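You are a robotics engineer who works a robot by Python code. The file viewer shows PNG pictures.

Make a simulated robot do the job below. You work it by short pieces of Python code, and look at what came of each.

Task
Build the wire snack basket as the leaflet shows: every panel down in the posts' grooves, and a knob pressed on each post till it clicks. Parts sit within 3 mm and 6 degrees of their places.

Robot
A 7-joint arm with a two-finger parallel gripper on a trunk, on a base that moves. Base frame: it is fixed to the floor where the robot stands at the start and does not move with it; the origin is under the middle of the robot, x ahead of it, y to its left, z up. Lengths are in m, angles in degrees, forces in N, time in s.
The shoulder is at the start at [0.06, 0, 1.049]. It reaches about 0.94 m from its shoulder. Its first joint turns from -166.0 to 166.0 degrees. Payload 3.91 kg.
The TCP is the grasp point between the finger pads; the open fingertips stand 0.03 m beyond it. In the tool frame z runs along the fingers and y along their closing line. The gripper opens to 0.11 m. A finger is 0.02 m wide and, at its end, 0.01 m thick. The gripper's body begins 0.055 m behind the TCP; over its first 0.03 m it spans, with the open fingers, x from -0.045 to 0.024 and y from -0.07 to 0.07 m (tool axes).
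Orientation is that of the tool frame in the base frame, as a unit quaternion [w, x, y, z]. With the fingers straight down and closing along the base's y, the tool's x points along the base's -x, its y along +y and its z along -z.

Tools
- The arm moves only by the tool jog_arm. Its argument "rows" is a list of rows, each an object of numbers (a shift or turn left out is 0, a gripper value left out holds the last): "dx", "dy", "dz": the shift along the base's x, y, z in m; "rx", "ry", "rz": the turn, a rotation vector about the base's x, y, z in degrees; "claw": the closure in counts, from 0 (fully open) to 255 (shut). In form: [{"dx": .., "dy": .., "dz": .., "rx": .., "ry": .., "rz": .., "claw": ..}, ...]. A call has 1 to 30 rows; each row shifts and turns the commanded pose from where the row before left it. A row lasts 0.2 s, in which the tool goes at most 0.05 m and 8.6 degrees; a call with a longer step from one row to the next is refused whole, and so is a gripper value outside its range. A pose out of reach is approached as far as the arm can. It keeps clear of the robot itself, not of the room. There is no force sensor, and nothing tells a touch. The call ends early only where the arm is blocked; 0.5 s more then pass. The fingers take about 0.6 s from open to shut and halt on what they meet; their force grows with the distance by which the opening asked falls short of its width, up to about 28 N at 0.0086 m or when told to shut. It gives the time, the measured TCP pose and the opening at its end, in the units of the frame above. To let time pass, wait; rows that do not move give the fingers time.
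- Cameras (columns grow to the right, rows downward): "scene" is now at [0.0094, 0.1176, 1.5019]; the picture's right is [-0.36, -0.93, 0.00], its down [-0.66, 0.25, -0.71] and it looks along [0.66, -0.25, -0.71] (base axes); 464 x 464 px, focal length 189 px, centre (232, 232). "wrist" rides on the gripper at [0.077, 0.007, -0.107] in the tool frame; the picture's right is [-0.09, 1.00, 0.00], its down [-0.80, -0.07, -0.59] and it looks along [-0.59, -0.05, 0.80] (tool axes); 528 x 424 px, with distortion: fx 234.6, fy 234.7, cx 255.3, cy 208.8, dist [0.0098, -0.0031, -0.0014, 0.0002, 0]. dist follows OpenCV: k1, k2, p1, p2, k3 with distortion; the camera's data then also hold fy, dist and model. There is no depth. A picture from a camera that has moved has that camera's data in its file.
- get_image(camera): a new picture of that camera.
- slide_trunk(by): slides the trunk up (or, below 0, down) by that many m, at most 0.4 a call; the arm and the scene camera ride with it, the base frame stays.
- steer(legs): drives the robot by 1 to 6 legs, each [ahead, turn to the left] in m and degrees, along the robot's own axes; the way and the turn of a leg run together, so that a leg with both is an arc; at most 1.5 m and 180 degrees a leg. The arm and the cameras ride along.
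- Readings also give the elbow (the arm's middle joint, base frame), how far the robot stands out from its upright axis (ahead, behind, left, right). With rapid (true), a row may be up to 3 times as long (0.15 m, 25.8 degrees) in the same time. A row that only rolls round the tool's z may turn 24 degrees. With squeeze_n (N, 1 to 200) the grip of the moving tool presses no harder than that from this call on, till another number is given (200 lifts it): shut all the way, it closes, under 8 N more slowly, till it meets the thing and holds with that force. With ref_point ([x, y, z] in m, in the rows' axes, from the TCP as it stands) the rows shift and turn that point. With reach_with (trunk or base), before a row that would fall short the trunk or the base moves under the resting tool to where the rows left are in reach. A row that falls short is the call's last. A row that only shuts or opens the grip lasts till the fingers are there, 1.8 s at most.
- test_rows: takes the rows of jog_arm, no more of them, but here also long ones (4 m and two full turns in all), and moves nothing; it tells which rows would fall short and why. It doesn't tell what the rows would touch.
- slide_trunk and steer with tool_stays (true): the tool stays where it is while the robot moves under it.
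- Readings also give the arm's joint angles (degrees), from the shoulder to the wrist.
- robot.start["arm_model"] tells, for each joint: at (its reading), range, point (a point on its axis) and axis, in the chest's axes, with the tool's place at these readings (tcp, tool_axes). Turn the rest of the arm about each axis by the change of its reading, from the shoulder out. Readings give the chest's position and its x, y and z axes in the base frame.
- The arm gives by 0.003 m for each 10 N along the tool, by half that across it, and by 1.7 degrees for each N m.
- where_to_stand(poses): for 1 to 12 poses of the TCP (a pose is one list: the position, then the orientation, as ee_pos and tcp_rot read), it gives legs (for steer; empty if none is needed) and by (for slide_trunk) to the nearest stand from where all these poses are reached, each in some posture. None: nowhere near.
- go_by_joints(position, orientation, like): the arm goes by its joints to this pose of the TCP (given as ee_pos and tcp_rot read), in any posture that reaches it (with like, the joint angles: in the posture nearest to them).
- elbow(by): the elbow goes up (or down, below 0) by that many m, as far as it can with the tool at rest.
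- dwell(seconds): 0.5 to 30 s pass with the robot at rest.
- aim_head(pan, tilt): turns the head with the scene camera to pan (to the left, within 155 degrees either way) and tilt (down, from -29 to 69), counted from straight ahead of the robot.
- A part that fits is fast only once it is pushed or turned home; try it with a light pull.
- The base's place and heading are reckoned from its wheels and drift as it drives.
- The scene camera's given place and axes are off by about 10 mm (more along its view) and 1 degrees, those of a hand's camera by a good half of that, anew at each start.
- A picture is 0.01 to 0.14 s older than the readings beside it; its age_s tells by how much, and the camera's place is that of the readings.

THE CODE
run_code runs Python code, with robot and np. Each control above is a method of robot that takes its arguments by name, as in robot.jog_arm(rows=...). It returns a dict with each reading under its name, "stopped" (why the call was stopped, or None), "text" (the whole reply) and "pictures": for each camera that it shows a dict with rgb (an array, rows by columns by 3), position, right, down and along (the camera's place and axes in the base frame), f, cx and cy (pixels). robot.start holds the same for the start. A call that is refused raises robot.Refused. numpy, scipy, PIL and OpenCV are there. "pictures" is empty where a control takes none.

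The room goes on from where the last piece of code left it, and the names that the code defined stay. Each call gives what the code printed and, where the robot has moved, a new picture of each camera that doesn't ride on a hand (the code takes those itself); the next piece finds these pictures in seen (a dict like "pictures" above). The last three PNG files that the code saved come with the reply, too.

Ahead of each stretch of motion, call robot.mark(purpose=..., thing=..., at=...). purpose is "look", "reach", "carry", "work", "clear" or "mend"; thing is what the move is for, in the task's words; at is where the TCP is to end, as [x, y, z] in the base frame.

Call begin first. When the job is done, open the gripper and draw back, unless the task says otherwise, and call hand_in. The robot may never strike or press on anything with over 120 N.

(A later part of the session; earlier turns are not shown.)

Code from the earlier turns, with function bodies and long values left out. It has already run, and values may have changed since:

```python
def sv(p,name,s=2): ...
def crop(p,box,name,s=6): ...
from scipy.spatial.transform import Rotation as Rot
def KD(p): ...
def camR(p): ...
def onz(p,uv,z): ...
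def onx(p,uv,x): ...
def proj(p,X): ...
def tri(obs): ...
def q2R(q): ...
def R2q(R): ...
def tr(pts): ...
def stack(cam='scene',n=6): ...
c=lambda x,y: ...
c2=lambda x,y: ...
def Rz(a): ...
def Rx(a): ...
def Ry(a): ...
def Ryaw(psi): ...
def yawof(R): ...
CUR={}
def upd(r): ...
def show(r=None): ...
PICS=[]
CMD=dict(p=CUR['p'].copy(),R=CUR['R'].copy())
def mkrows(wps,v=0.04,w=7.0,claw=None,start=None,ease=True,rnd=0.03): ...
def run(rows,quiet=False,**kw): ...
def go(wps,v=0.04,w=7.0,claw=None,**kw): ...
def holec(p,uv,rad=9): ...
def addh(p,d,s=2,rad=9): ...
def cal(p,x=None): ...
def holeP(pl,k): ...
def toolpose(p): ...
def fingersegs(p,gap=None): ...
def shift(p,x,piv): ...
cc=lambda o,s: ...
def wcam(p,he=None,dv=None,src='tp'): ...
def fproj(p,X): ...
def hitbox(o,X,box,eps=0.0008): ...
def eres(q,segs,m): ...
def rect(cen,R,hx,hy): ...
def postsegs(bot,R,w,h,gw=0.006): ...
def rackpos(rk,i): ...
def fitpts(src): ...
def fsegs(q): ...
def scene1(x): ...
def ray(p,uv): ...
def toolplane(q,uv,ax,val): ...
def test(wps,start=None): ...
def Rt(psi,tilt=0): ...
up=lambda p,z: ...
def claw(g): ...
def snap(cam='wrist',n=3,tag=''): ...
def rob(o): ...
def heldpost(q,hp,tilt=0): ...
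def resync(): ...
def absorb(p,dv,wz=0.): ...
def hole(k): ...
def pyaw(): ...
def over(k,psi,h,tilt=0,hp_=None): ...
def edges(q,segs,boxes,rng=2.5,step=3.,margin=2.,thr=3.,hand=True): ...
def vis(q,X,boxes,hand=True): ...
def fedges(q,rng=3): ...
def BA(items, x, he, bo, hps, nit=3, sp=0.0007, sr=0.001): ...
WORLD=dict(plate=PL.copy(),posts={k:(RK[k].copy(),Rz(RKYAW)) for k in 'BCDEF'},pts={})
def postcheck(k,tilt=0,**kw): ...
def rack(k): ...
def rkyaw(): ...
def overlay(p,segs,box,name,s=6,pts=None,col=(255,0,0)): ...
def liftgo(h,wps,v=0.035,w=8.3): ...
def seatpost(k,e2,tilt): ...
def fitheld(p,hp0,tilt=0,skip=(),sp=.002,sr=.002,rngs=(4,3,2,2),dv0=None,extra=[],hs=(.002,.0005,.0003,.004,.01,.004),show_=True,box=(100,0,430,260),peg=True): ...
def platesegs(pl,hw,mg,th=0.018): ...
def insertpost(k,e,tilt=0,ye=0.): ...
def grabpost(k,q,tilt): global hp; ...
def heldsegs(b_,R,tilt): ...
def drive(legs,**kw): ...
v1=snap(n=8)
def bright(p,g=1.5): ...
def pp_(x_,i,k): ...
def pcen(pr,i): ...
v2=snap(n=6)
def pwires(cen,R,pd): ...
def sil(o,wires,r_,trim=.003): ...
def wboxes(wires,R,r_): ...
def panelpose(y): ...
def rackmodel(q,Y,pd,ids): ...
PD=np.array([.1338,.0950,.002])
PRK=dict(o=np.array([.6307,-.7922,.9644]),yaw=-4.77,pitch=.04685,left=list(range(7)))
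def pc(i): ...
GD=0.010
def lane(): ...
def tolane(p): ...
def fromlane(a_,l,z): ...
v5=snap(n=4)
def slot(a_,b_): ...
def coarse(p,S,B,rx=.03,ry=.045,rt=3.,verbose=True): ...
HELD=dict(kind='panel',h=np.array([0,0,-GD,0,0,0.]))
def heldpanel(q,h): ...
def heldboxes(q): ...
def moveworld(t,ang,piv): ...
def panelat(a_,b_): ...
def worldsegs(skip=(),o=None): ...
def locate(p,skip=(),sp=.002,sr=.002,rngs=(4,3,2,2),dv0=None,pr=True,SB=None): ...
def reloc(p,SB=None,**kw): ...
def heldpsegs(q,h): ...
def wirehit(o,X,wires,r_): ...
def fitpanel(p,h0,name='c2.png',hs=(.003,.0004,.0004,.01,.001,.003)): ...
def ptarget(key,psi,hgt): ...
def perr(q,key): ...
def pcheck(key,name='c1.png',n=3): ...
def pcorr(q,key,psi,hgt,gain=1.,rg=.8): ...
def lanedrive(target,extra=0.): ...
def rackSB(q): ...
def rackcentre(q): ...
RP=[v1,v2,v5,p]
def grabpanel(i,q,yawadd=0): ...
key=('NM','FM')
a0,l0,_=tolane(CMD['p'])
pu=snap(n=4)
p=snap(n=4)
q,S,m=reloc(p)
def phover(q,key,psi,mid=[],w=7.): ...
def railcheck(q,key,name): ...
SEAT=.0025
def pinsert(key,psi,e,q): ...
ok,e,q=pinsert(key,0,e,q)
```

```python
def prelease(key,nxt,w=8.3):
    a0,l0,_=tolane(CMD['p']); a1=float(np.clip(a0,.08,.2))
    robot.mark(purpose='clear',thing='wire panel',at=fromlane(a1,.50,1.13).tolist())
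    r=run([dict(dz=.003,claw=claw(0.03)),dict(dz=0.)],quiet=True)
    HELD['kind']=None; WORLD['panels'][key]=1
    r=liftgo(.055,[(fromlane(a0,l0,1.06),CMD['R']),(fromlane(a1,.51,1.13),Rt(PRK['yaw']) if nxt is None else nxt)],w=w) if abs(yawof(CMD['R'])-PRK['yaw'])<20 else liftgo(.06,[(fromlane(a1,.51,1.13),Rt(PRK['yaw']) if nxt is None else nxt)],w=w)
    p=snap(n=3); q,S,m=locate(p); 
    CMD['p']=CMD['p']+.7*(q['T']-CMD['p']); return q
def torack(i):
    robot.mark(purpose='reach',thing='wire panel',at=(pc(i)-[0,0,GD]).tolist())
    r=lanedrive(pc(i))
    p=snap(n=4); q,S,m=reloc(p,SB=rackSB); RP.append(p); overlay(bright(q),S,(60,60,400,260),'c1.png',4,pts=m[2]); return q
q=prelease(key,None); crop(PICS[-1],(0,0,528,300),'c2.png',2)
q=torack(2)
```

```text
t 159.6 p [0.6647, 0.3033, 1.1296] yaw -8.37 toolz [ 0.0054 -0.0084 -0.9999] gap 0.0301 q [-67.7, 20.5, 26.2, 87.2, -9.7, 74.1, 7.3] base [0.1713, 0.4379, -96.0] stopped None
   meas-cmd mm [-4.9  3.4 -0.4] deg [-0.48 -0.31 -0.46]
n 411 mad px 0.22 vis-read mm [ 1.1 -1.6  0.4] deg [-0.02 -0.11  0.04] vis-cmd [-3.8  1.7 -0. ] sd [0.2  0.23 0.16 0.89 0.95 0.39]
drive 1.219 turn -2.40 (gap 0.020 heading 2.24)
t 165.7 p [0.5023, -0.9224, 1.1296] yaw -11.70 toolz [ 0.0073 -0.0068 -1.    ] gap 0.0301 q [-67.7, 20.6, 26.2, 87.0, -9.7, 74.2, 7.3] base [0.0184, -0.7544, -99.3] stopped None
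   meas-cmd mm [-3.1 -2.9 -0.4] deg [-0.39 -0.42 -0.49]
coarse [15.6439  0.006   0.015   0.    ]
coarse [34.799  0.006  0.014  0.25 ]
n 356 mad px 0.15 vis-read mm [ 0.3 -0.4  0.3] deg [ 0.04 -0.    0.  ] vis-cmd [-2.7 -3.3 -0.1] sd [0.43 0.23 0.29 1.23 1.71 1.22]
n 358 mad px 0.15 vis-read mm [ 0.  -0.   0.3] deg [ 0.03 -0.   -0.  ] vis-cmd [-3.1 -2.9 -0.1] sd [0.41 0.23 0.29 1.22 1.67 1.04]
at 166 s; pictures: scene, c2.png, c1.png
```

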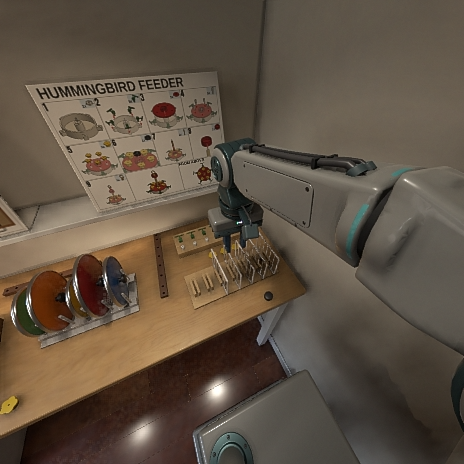

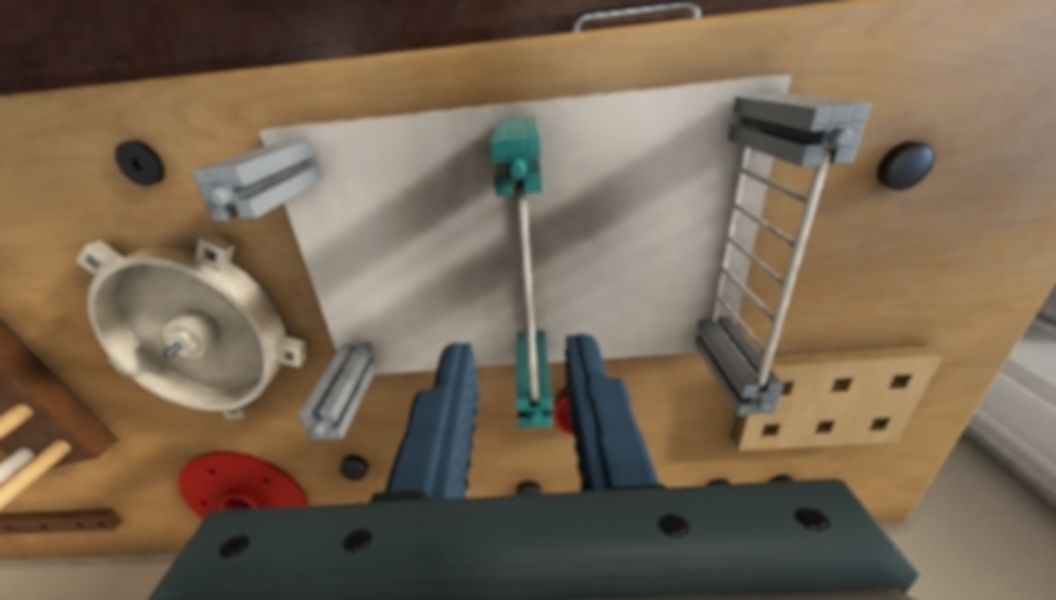

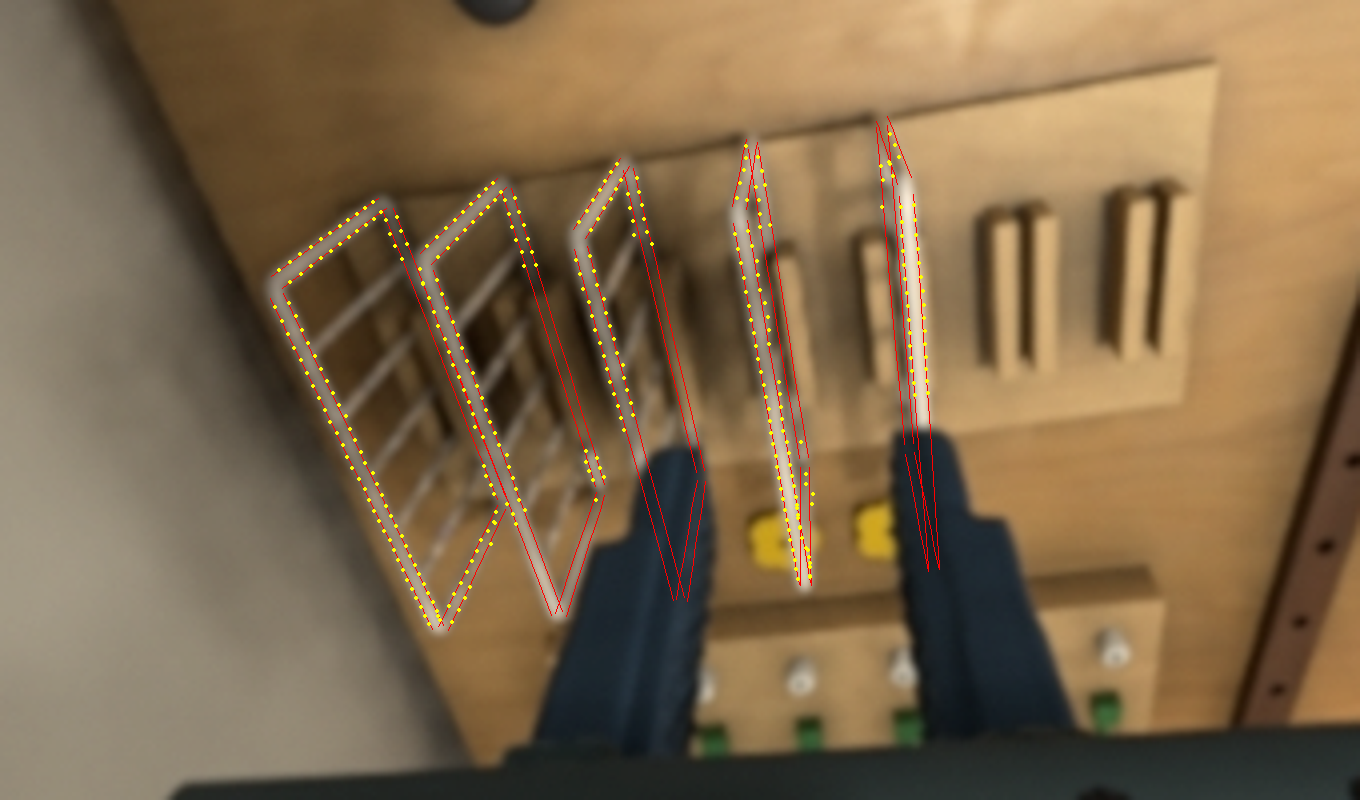

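```python
def lanedrive(target,extra=0.):
    o,f_,l_=lane(); pl=WORLD['plate']; ux=Rz(pl[3])@np.array([1.,0,0]); fw=Rz(pl[3])@np.array([0,-1.,0])
    d=(np.array(target)-CMD['p'])@fw+extra
    gap=(np.array(pl[:3])-o)@ux-0.523
    th=np.radians(CUR['r']['robot x, y, heading'][2]-(pl[3]-90))
    a1,b1,a2,b2=gap-d*th,-d/2,.7*th,.7
    t=float(np.clip(-(a1*b1+a2*b2)/(b1*b1+b2*b2),-.05,.05)); d+=t*tolane(CMD['p'])[1]
    print('drive %.3f turn %.2f (gap %.3f heading %.2f)'%(d,np.degrees(t),gap,np.degrees(th)))
    return drive([[float(d),float(np.degrees(t))]])
pg=grabpanel(2,q)
key=('NR','FR')
robot.mark(purpose='carry',thing='wire panel',at=(slot(*key)+[0,0,.089]).tolist())
a0,l0,_=tolane(CMD['p'])
r=liftgo(.035,[(fromlane(a0,l0-.015,1.07),CMD['R']),(fromlane(a0,.48,1.15),CMD['R'])])
pu=snap(n=4); h=fitpanel(pu,HELD['h'],'c2.png')
```

```text
n 634 mad px 0.33 vis-read mm [ 1.4 -0.1  0.7] deg [ 0.11  0.04 -0.02] vis-cmd [-4.3 -2.3 -0.6] sd [0.11 0.06 0.12 0.62 0.88 0.49]
   to grip [  1.3  -0.7 -45.5]
t 169.1 p [0.5605, -0.897, 0.9542] yaw -7.80 toolz [-0.0041 -0.0017 -1.    ] gap 0.0042 q [-74.6, 38.3, 23.9, 89.3, -17.7, 56.3, 12.2] base [0.0184, -0.7543, -99.3] stopped None
   meas-cmd mm [-4.3 -0.7 -0.8] deg [-0.46 -0.14 -0.64]
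n 411 mad px 0.43 vis-read mm [ 0.5 -0.8  0.9] deg [-0.01 -0.02  0.04] vis-cmd [-3.8 -1.5  0.1] sd [0.07 0.08 0.12 0.69 0.82 0.49]
   rail in tool [ 0.44 -0.82 -9.28]
t 171.6 p [0.4793, -0.8843, 1.1497] yaw -7.80 toolz [-0.0041 -0.0017 -1.    ] gap 0.0042 q [-68.0, 16.1, 28.7, 90.0, -8.0, 76.1, 6.2] base [0.0184, -0.7543, -99.3] stopped None
   meas-cmd mm [-4.4 -1.3 -0.3] deg [-0.46 -0.14 -0.64]
held [ 0.27  0.25 -9.23] [1.19 0.   0.23] near bottom [67.17 -1.45 85.76] far bottom [-66.63  -1.99  85.75] res [None, 0.06, -0.02, 0.56, -0.44, None, -0.58, -0.0, 0.47]
at 172 s; pictures: scene, c1.png, c2.png
```

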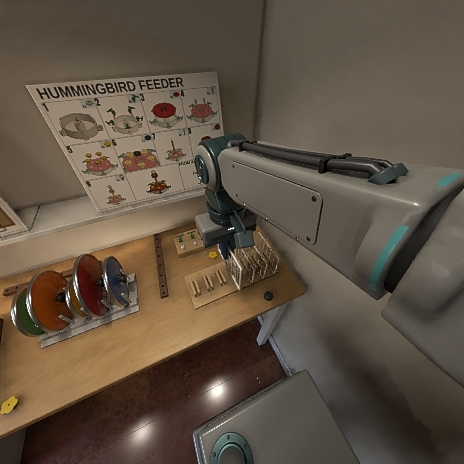

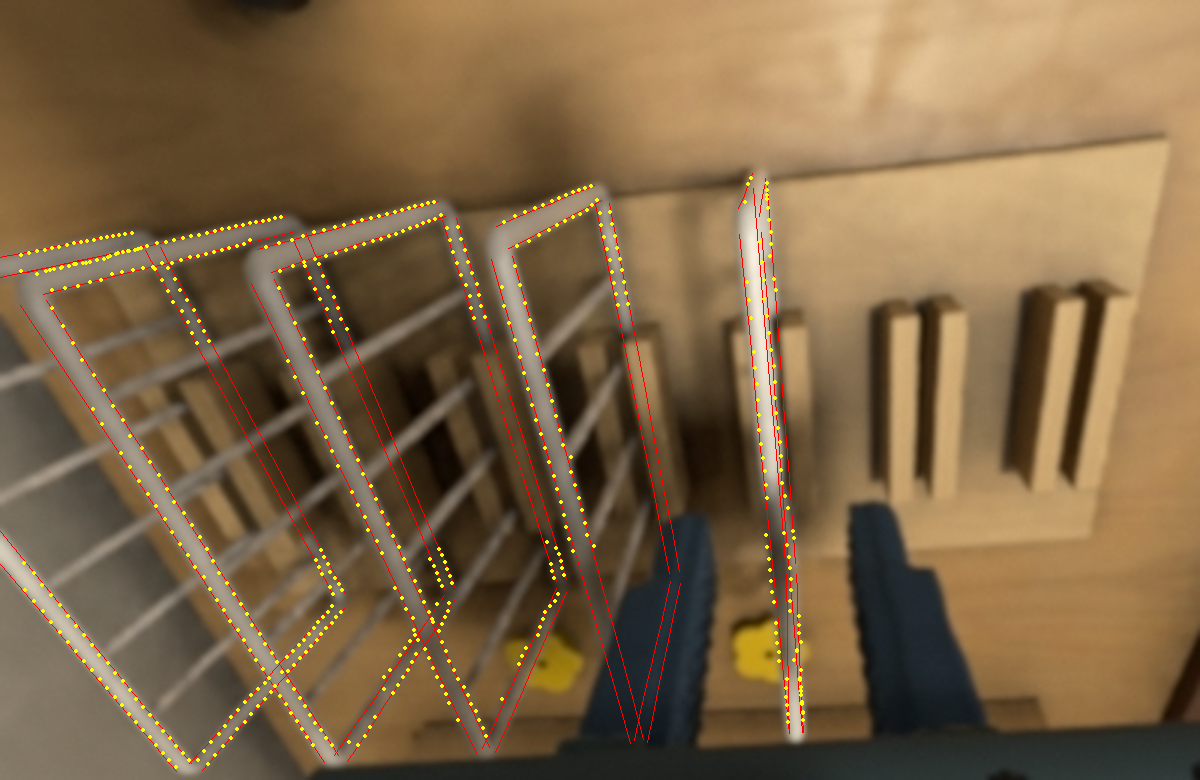

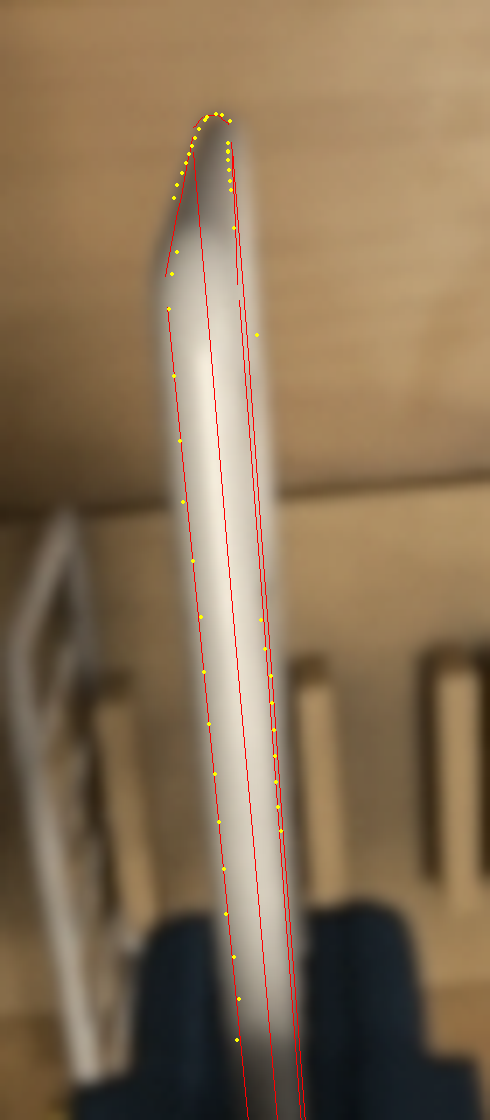

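```python
HELD['h']=np.array([.0003,0,-.0093,.001,0,0])
def syncR():
    CMD['p']=CMD['p']+.7*(CUR['p']-CMD['p']); CMD['R']=Rot.from_rotvec(.7*Rot.from_matrix(CUR['R']@CMD['R'].T).as_rotvec()).as_matrix()@CMD['R']
syncR()
r=lanedrive(slot(*key))
p=snap(n=4); q,S,m=reloc(p); overlay(q,S,(0,0,528,300),'c1.png',3,pts=m[2]); print(WORLD['plate']); assert len(m[0])>200
e,ye,Rp,q=phover(q,key,0); crop(bright(PICS[-1],1.1),(215,30,295,130),'c3.png',8)
```

```text
drive -1.052 turn 1.65 (gap 0.004 heading -1.31)
t 177.0 p [0.6448, 0.1384, 1.1503] yaw -7.57 toolz [-0.0041 -0.0017 -1.    ] gap 0.0042 q [-68.1, 16.1, 28.7, 89.9, -8.1, 76.1, 6.2] base [0.1827, 0.2658, -99.2] stopped None
   meas-cmd mm [-0.4  1.4  0.5] deg [-0.14 -0.04 -0.06]
coarse [16.5439  0.006  -0.025  -2.    ]
coarse [33.8813  0.009  -0.025  -1.75  ]
n 326 mad px 0.22 vis-read mm [ 0.2  1.  -0.5] deg [-0.05 -0.06 -0.08] vis-cmd [-0.2  2.4  0. ] sd [0.28 0.25 0.43 1.05 1.07 0.52]
n 326 mad px 0.23 vis-read mm [ 0.   0.  -0.5] deg [-0.05 -0.06  0.  ] vis-cmd [-0.3  1.4  0. ] sd [0.27 0.25 0.43 1.05 1.06 0.5 ]
[ 0.7139  0.2858  0.879  -9.6587  0.1505  0.15  ]
t 178.6 p [0.6912, 0.1373, 1.0841] yaw -9.64 toolz [-0.0017  0.0042 -1.    ] gap 0.0042 q [-71.5, 25.5, 27.6, 88.1, -12.0, 69.5, 11.3] base [0.1827, 0.2657, -99.3] stopped None
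   meas-cmd mm [1.8 0.8 1.4] deg [-0.09  0.02 -0.06]
n 296 mad px 0.23 vis-read mm [-1.5 -0.5 -0.1] deg [-0.09  0.01  0.09] vis-cmd [0.2 0.3 1.3] sd [0.15 0.15 0.25 0.88 0.84 0.42]
   bottom-seat mm [  0.34  -0.95 117.28] top [ 0.62 -1.12] yaw err 0.15 up [ 0.0029 -0.0018  1.    ]
at 179 s; pictures: scene, c1.png, c2.png, c3.png
```

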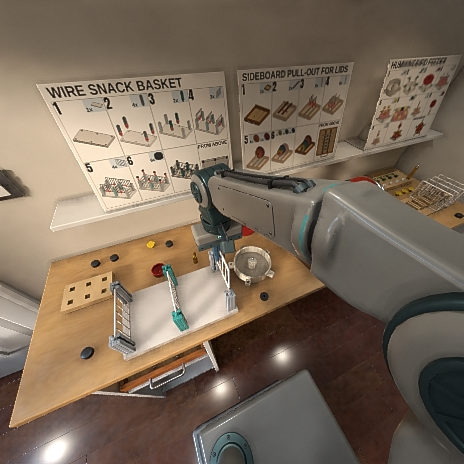

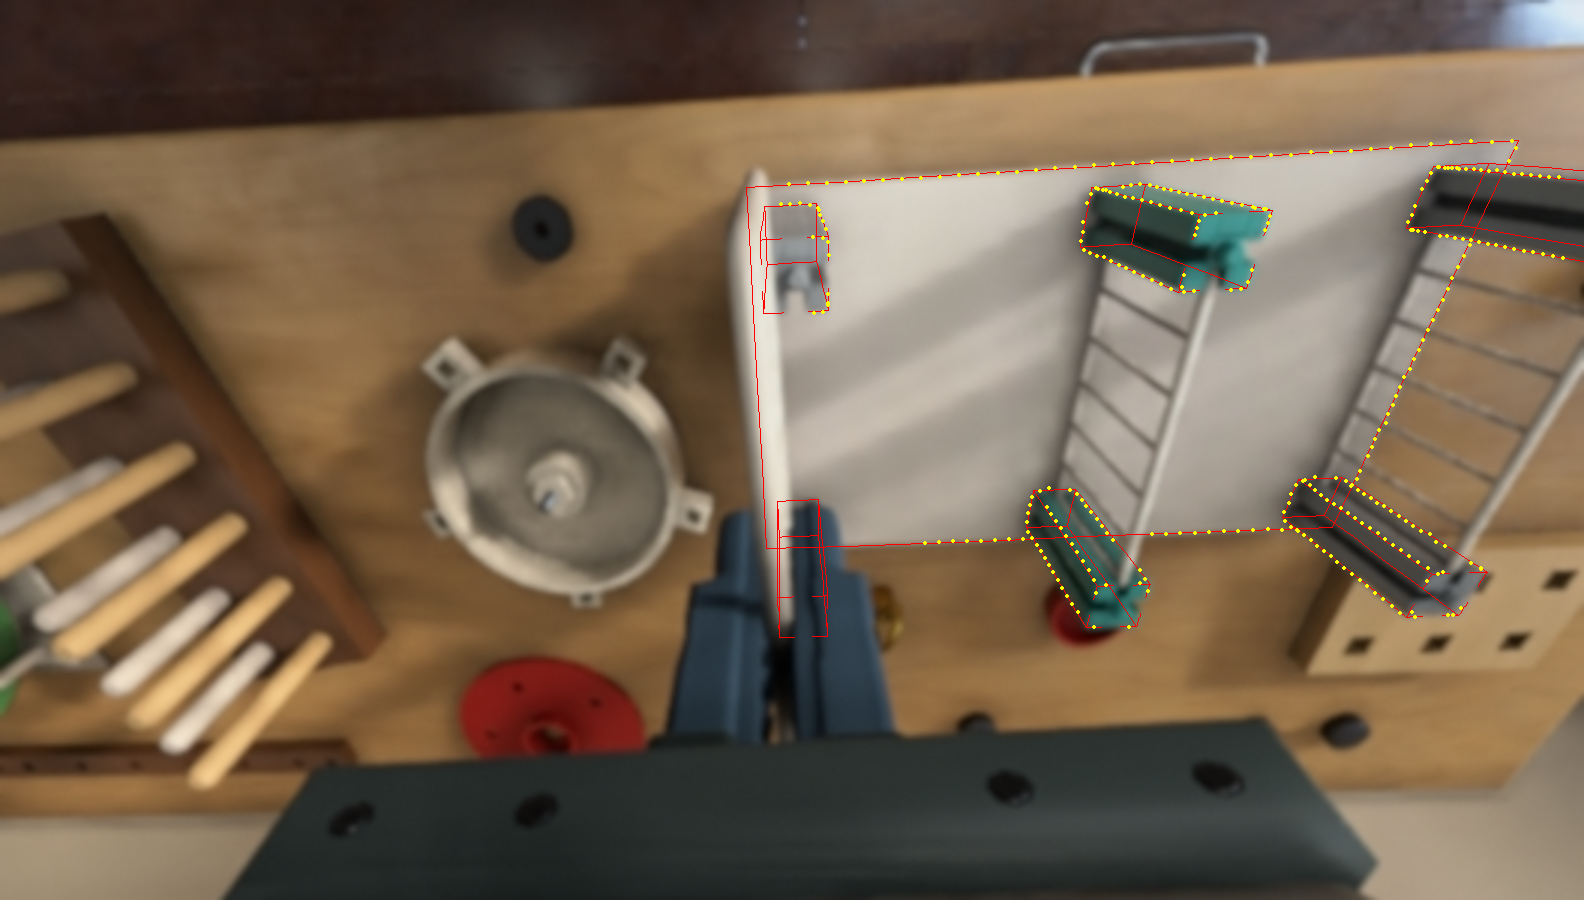

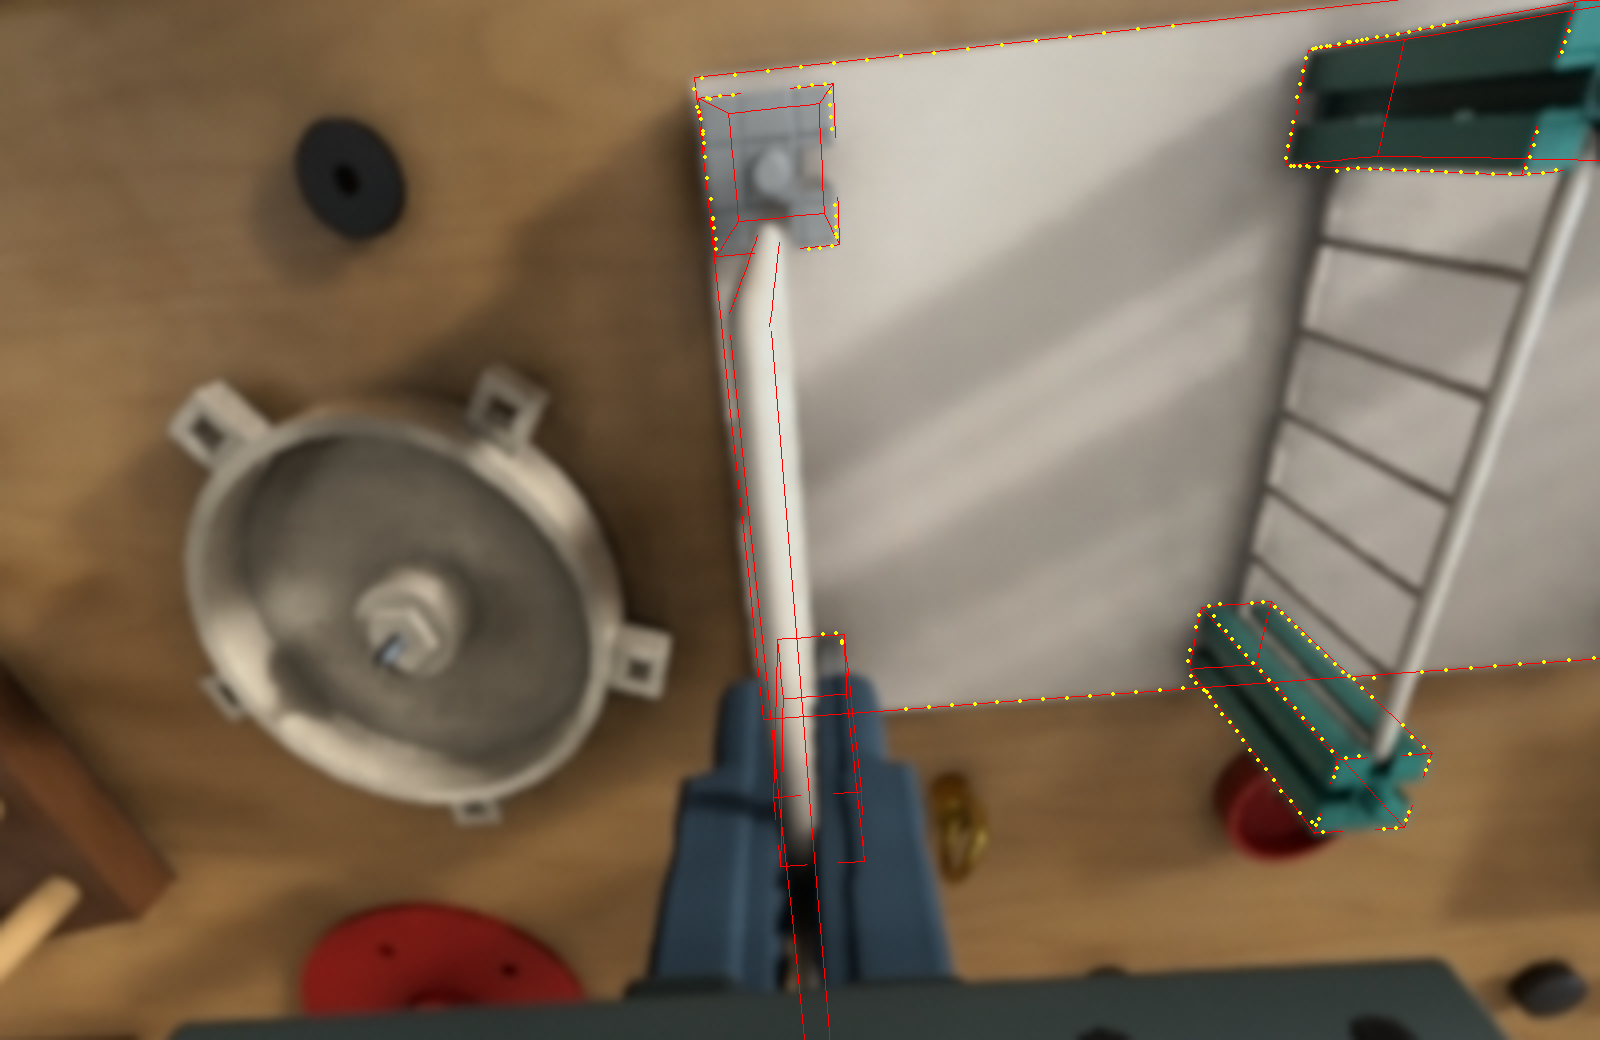

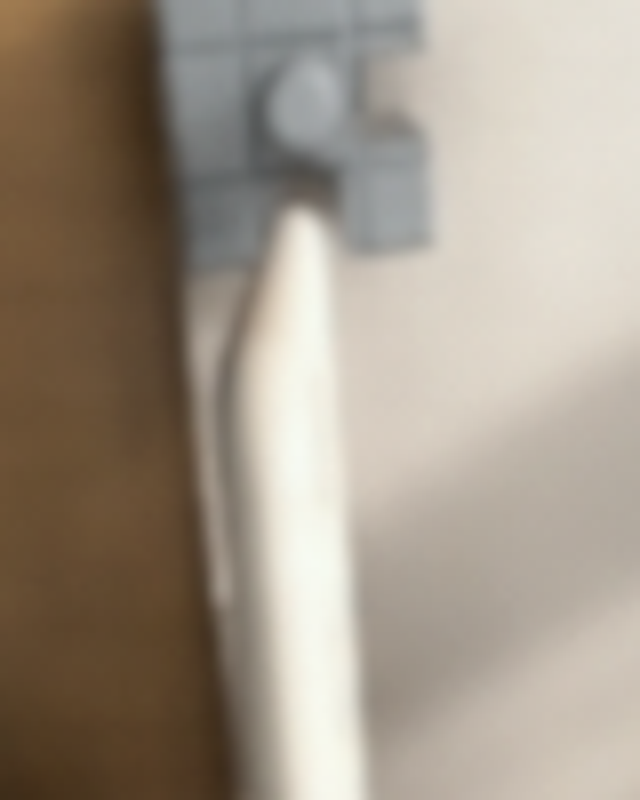

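```python
def pinsert(key,psi,e,q):
    ax=Rz(pyaw()+psi)
    for it in range(2):
        el=ax.T@e
        if abs(el[0])<.0009 and abs(el[1])<.0013: break
        r=go([pcorr(q,key,psi,.110-.001*it)],v=0.01,quiet=True); e,ye,Rp,q=pcheck(key,None)
    P,R=pcorr(q,key,psi,.088,gain=.8,rg=0); r=go([(up(P,CMD['p'][2]-.003),R),(P,R)],v=0.007)
    e,ye,Rp,q=pcheck(key,'c1.png')
    if e[2]>.091: print('JAM?'); return False,e,q
    robot.mark(purpose='work',thing='wire panel',at=ptarget(key,psi,SEAT)[0].tolist())
    P,R=pcorr(q,key,psi,.045,gain=.5,rg=0); r=go([(P,R)],v=0.014,quiet=True)
    e,ye,Rp,q=pcheck(key,None)
    if e[2]>.048: print('JAM?'); return False,e,q
    P,R=pcorr(q,key,psi,SEAT-.003,gain=.5,rg=0); r=go([(P,R)],v=0.013)
    e,ye,Rp,q=pcheck(key,'c1.png')
    return e[2]<SEAT+.0012,e,q
ok,e,q=pinsert(key,0,e,q); print(ok)
if ok:
    q=prelease(key,None); crop(PICS[-1],(0,0,528,300),'c2.png',2); syncR()
    q=torack(3)
```

```text
t 180.0 p [0.6904, 0.1376, 1.0533] yaw -9.52 toolz [-0.0017  0.0042 -1.    ] gap 0.0042 q [-71.6, 26.8, 27.2, 91.3, -12.8, 65.3, 12.0] base [0.1827, 0.2657, -99.3] stopped None
   meas-cmd mm [ 1.3  0.4 -0.1] deg [-0.09  0.02  0.06]
n 287 mad px 0.21 vis-read mm [-1.8 -0.6  1. ] deg [0.04 0.08 0.06] vis-cmd [-0.6 -0.2  0.9] sd [0.11 0.14 0.21 0.96 0.74 0.39]
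   bottom-seat mm [-0.78 -0.48 87.58] top [-0.48 -0.87] yaw err 0.16 up [ 0.0032 -0.0041  1.    ]
n 248 mad px 0.24 vis-read mm [-1.   0.6  1.4] deg [-0.02  0.12  0.02] vis-cmd [-0.8  0.6  2.4] sd [0.07 0.11 0.25 0.94 0.77 0.42]
   bottom-seat mm [-0.75  0.41 46.51] top [-0.33  0.15] yaw err 0.13 up [ 0.0044 -0.0028  1.    ]
t 182.6 p [0.6897, 0.1391, 0.9679] yaw -9.52 toolz [-0.0017  0.0042 -1.    ] gap 0.0042 q [-73.0, 32.6, 25.3, 97.3, -16.1, 54.0, 14.7] base [0.1827, 0.2657, -99.3] stopped None
   meas-cmd mm [-0.2  1.9  4.1] deg [-0.09  0.02  0.06]
n 215 mad px 0.27 vis-read mm [-1.1 -0.9  0.7] deg [-0.15  0.04 -0.02] vis-cmd [-1.3  0.9  4.7] sd [0.05 0.05 0.16 0.8  0.72 0.38]
   bottom-seat mm [-0.75  0.41  1.84] top [-0.39  0.31] yaw err 0.15 up [ 0.0037 -0.0011  1.    ]
True
t 185.7 p [0.6733, 0.1045, 1.1313] yaw -9.52 toolz [ 0.0017 -0.0042 -1.    ] gap 0.03 q [-67.2, 21.6, 27.9, 85.7, -10.6, 75.2, 6.5] base [0.1827, 0.2657, -99.3] stopped None
   meas-cmd mm [0.2 0.2 1.3] deg [-0.24 -0.1  -0.18]
n 385 mad px 0.27 vis-read mm [-1.  -0.1 -0.5] deg [-0.02  0.13  0.02] vis-cmd [-0.8  0.1  0.8] sd [0.21 0.21 0.28 0.91 0.88 0.47]
drive 1.076 turn -0.60 (gap -0.003 heading 0.36)
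t 191.0 p [0.4944, -0.9464, 1.1312] yaw -11.14 toolz [-0.0006 -0.006  -1.    ] gap 0.03 q [-67.2, 21.6, 27.9, 85.7, -10.6, 75.1, 6.5] base [0.0042, -0.7712, -101.0] stopped None
   meas-cmd mm [4.8 0.5 0.1] deg [-0.17  0.1   0.03]
coarse [13.7864  0.014  -0.001  -1.    ]
coarse [29.4143  0.011   0.003   0.    ]
n 331 mad px 0.15 vis-read mm [ 1.4 -1.2  0.3] deg [ 0.1  -0.04 -0.22] vis-cmd [ 6.2 -0.7  0.4] sd [0.43 0.24 0.33 1.24 1.73 1.25]
n 331 mad px 0.15 vis-read mm [0.  0.  0.2] deg [ 0.09 -0.03 -0.01] vis-cmd [4.9 0.5 0.4] sd [0.41 0.24 0.33 1.23 1.69 1.05]
at 191 s; pictures: scene, c2.png, c1.png
```

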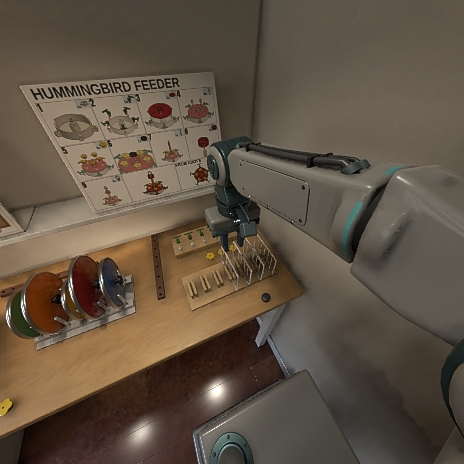

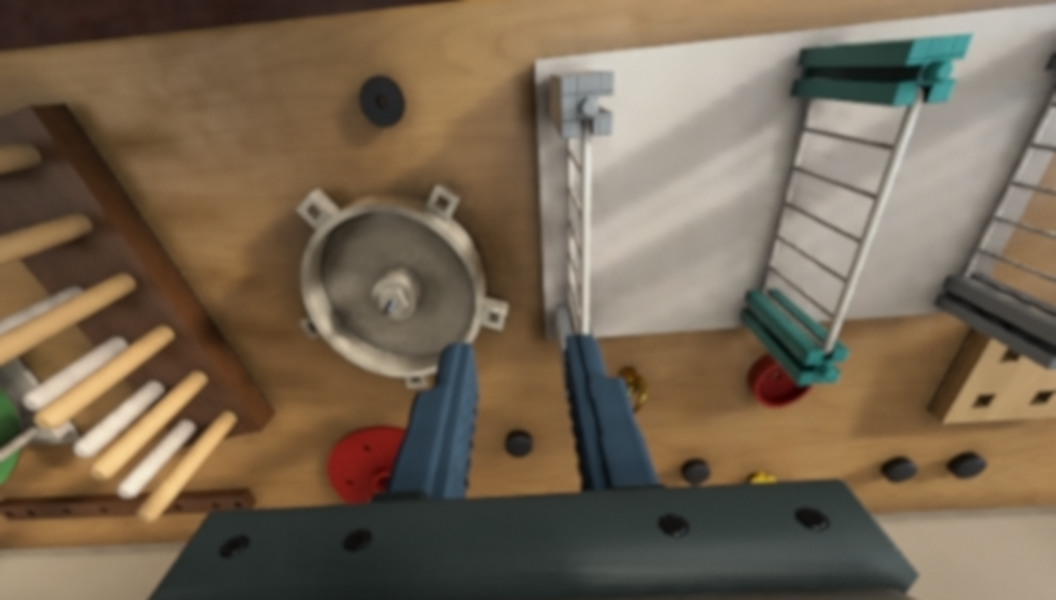

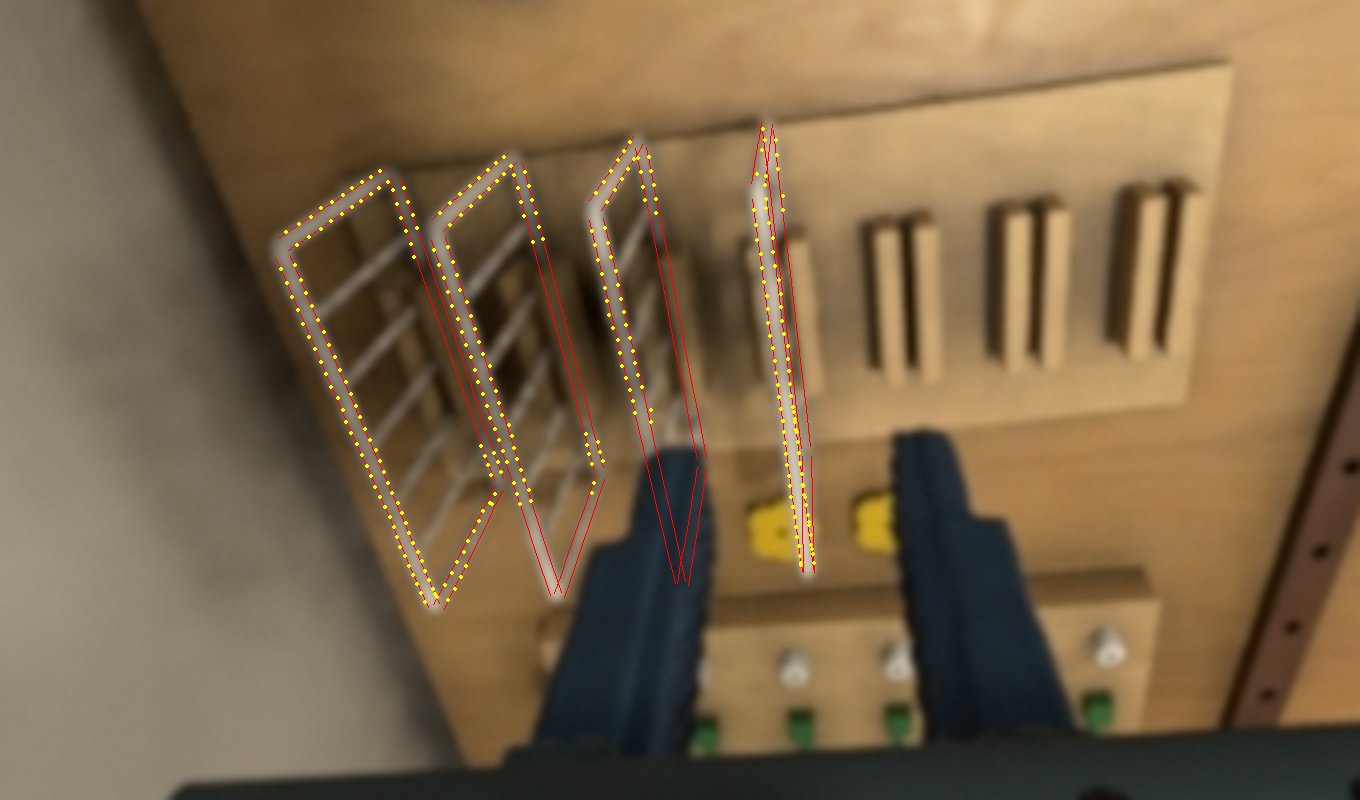

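```python
syncR()
pg=grabpanel(3,q)
key=('FR','FM'); psi=90
robot.mark(purpose='carry',thing='wire panel',at=(slot(*key)+[0,0,.089]).tolist())
a0,l0,_=tolane(CMD['p'])
r=liftgo(.035,[(fromlane(a0,l0-.01,1.075),CMD['R']),(fromlane(a0-.03,.48,1.15),Rz(45)@CMD['R'])])
pu=snap(n=4); h=fitpanel(pu,HELD['h'],'c2.png')
```

```text
n 293 mad px 0.46 vis-read mm [ 0.1 -1.3 -0.3] deg [ 0.55 -0.05  0.16] vis-cmd [ 0.7  0.4 -1.6] sd [0.13 0.1  0.23 1.35 1.18 0.74]
   to grip [  0.8  -0.2 -44.1]
t 194.9 p [0.5407, -0.9617, 0.9555] yaw -9.06 toolz [ 0.  0. -1.] gap 0.0043 q [-70.3, 38.4, 24.5, 89.3, -18.0, 56.3, 8.4] base [0.0043, -0.7707, -100.9] stopped None
   meas-cmd mm [ 0.1  2.2 -0.5] deg [ 0.03 -0.07 -0.  ]
n 350 mad px 0.47 vis-read mm [ 0.3 -0.9  0.8] deg [-0.06 -0.04  0.25] vis-cmd [0.4 1.3 0.3] sd [0.08 0.1  0.14 0.73 0.9  0.67]
   rail in tool [-0.39 -0.91 -8.06]
t 197.7 p [0.4646, -0.9169, 1.1506] yaw 36.00 toolz [ 0.005  -0.0026 -1.    ] gap 0.0043 q [-58.8, 17.1, 39.4, 90.6, -11.0, 76.0, -37.2] base [0.0043, -0.7707, -100.9] stopped None
   meas-cmd mm [-0.   1.8  0.6] deg [-0.08 -0.32  0.06]
held [-0.06 -0.32 -8.11] [-0.41  0.   -0.11] near bottom [66.84  0.23 86.88] far bottom [-66.96   0.5   86.89] res [0.91, -0.07, 0.03, None, 0.11, -0.1, -0.08, 0.16, -0.29]
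at 198 s; pictures: scene, c1.png, c2.png
```

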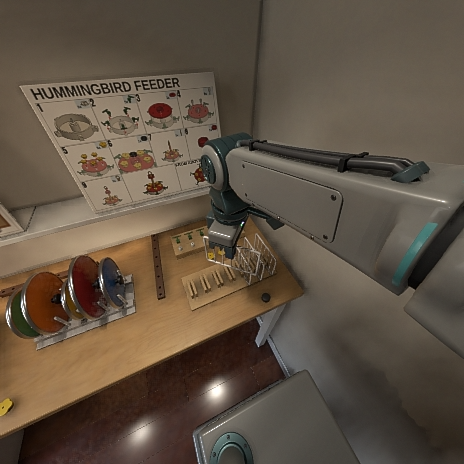

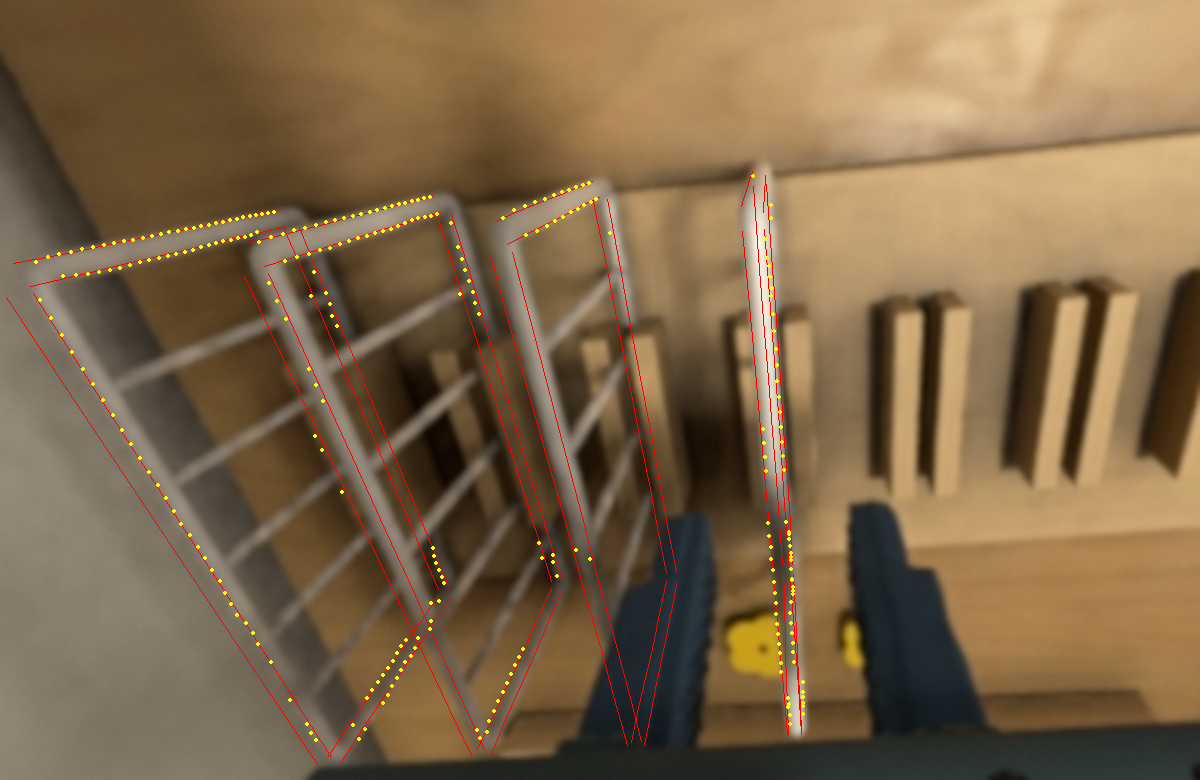

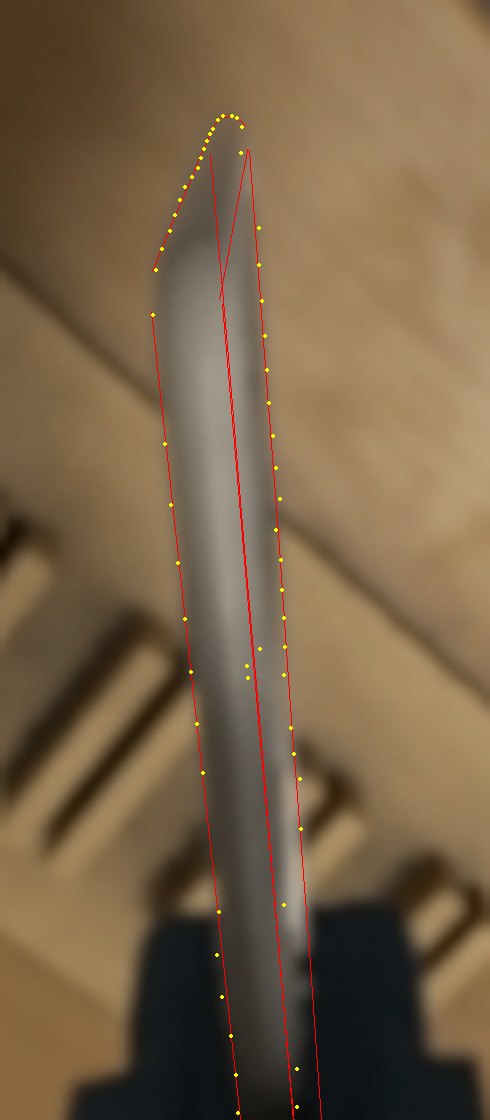

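```python
HELD['h']=np.array([-.0002,0,-.0085,0,0,0])
syncR()
r=lanedrive(slot(*key),extra=-.01)
p=snap(n=4); q,S,m=reloc(p); overlay(q,S,(0,0,528,300),'c1.png',3,pts=m[2]); print(WORLD['plate']); assert len(m[0])>200
def phover(q,key,psi):
    P,R=pcorr(q,key,psi,.116,rg=1.)
    r=go([(P+[0,0,.016],R),(P,R)],v=0.025,w=8.3)
    return pcheck(key,'c2.png')
e,ye,Rp,q=phover(q,key,psi); crop(bright(PICS[-1],1.1),(215,30,295,130),'c3.png',8)
```

```text
drive -1.154 turn 1.75 (gap 0.008 heading -1.46)
t 203.6 p [0.6613, 0.21, 1.1506] yaw 37.09 toolz [ 0.0038  0.0013 -1.    ] gap 0.0043 q [-58.9, 17.2, 39.3, 90.6, -11.0, 76.0, -37.1] base [0.2008, 0.3481, -99.6] stopped None
   meas-cmd mm [-3.  -1.8  0.2] deg [ 0.19 -0.02 -0.2 ]
coarse [16.4449  0.006  -0.017  -1.    ]
coarse [31.7909  0.006  -0.017  -1.5   ]
n 279 mad px 0.20 vis-read mm [-0.4 -0.7  0.2] deg [-0.02 -0.08  0.18] vis-cmd [-3.4 -2.6  0.4] sd [0.3  0.31 0.29 1.13 1.24 0.65]
n 279 mad px 0.19 vis-read mm [0.  0.  0.2] deg [-0.03 -0.08  0.  ] vis-cmd [-3.  -1.8  0.4] sd [0.29 0.3  0.29 1.12 1.23 0.62]
[  0.7275   0.2729   0.879  -11.1228   0.1505   0.15  ]
t 206.4 p [0.7856, 0.1854, 1.0836] yaw 78.55 toolz [-0.0044 -0.001  -1.    ] gap 0.0043 q [-67.3, 42.3, 42.3, 66.5, -27.3, 81.0, -72.3] base [0.2007, 0.3481, -99.6] stopped None
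   meas-cmd mm [-4.3 -1.   0.4] deg [ 0.16  0.24 -0.52]
n 217 mad px 0.13 vis-read mm [ 2.4 -0.8 -1.2] deg [0.14 0.03 0.04] vis-cmd [-1.8 -1.8 -0.7] sd [0.19 0.2  0.25 0.92 1.17 0.64]
   bottom-seat mm [  0.75   0.1  114.93] top [1.23 0.01] yaw err -0.25 up [ 0.0051 -0.0009  1.    ]
at 206 s; pictures: scene, c1.png, c2.png, c3.png
```

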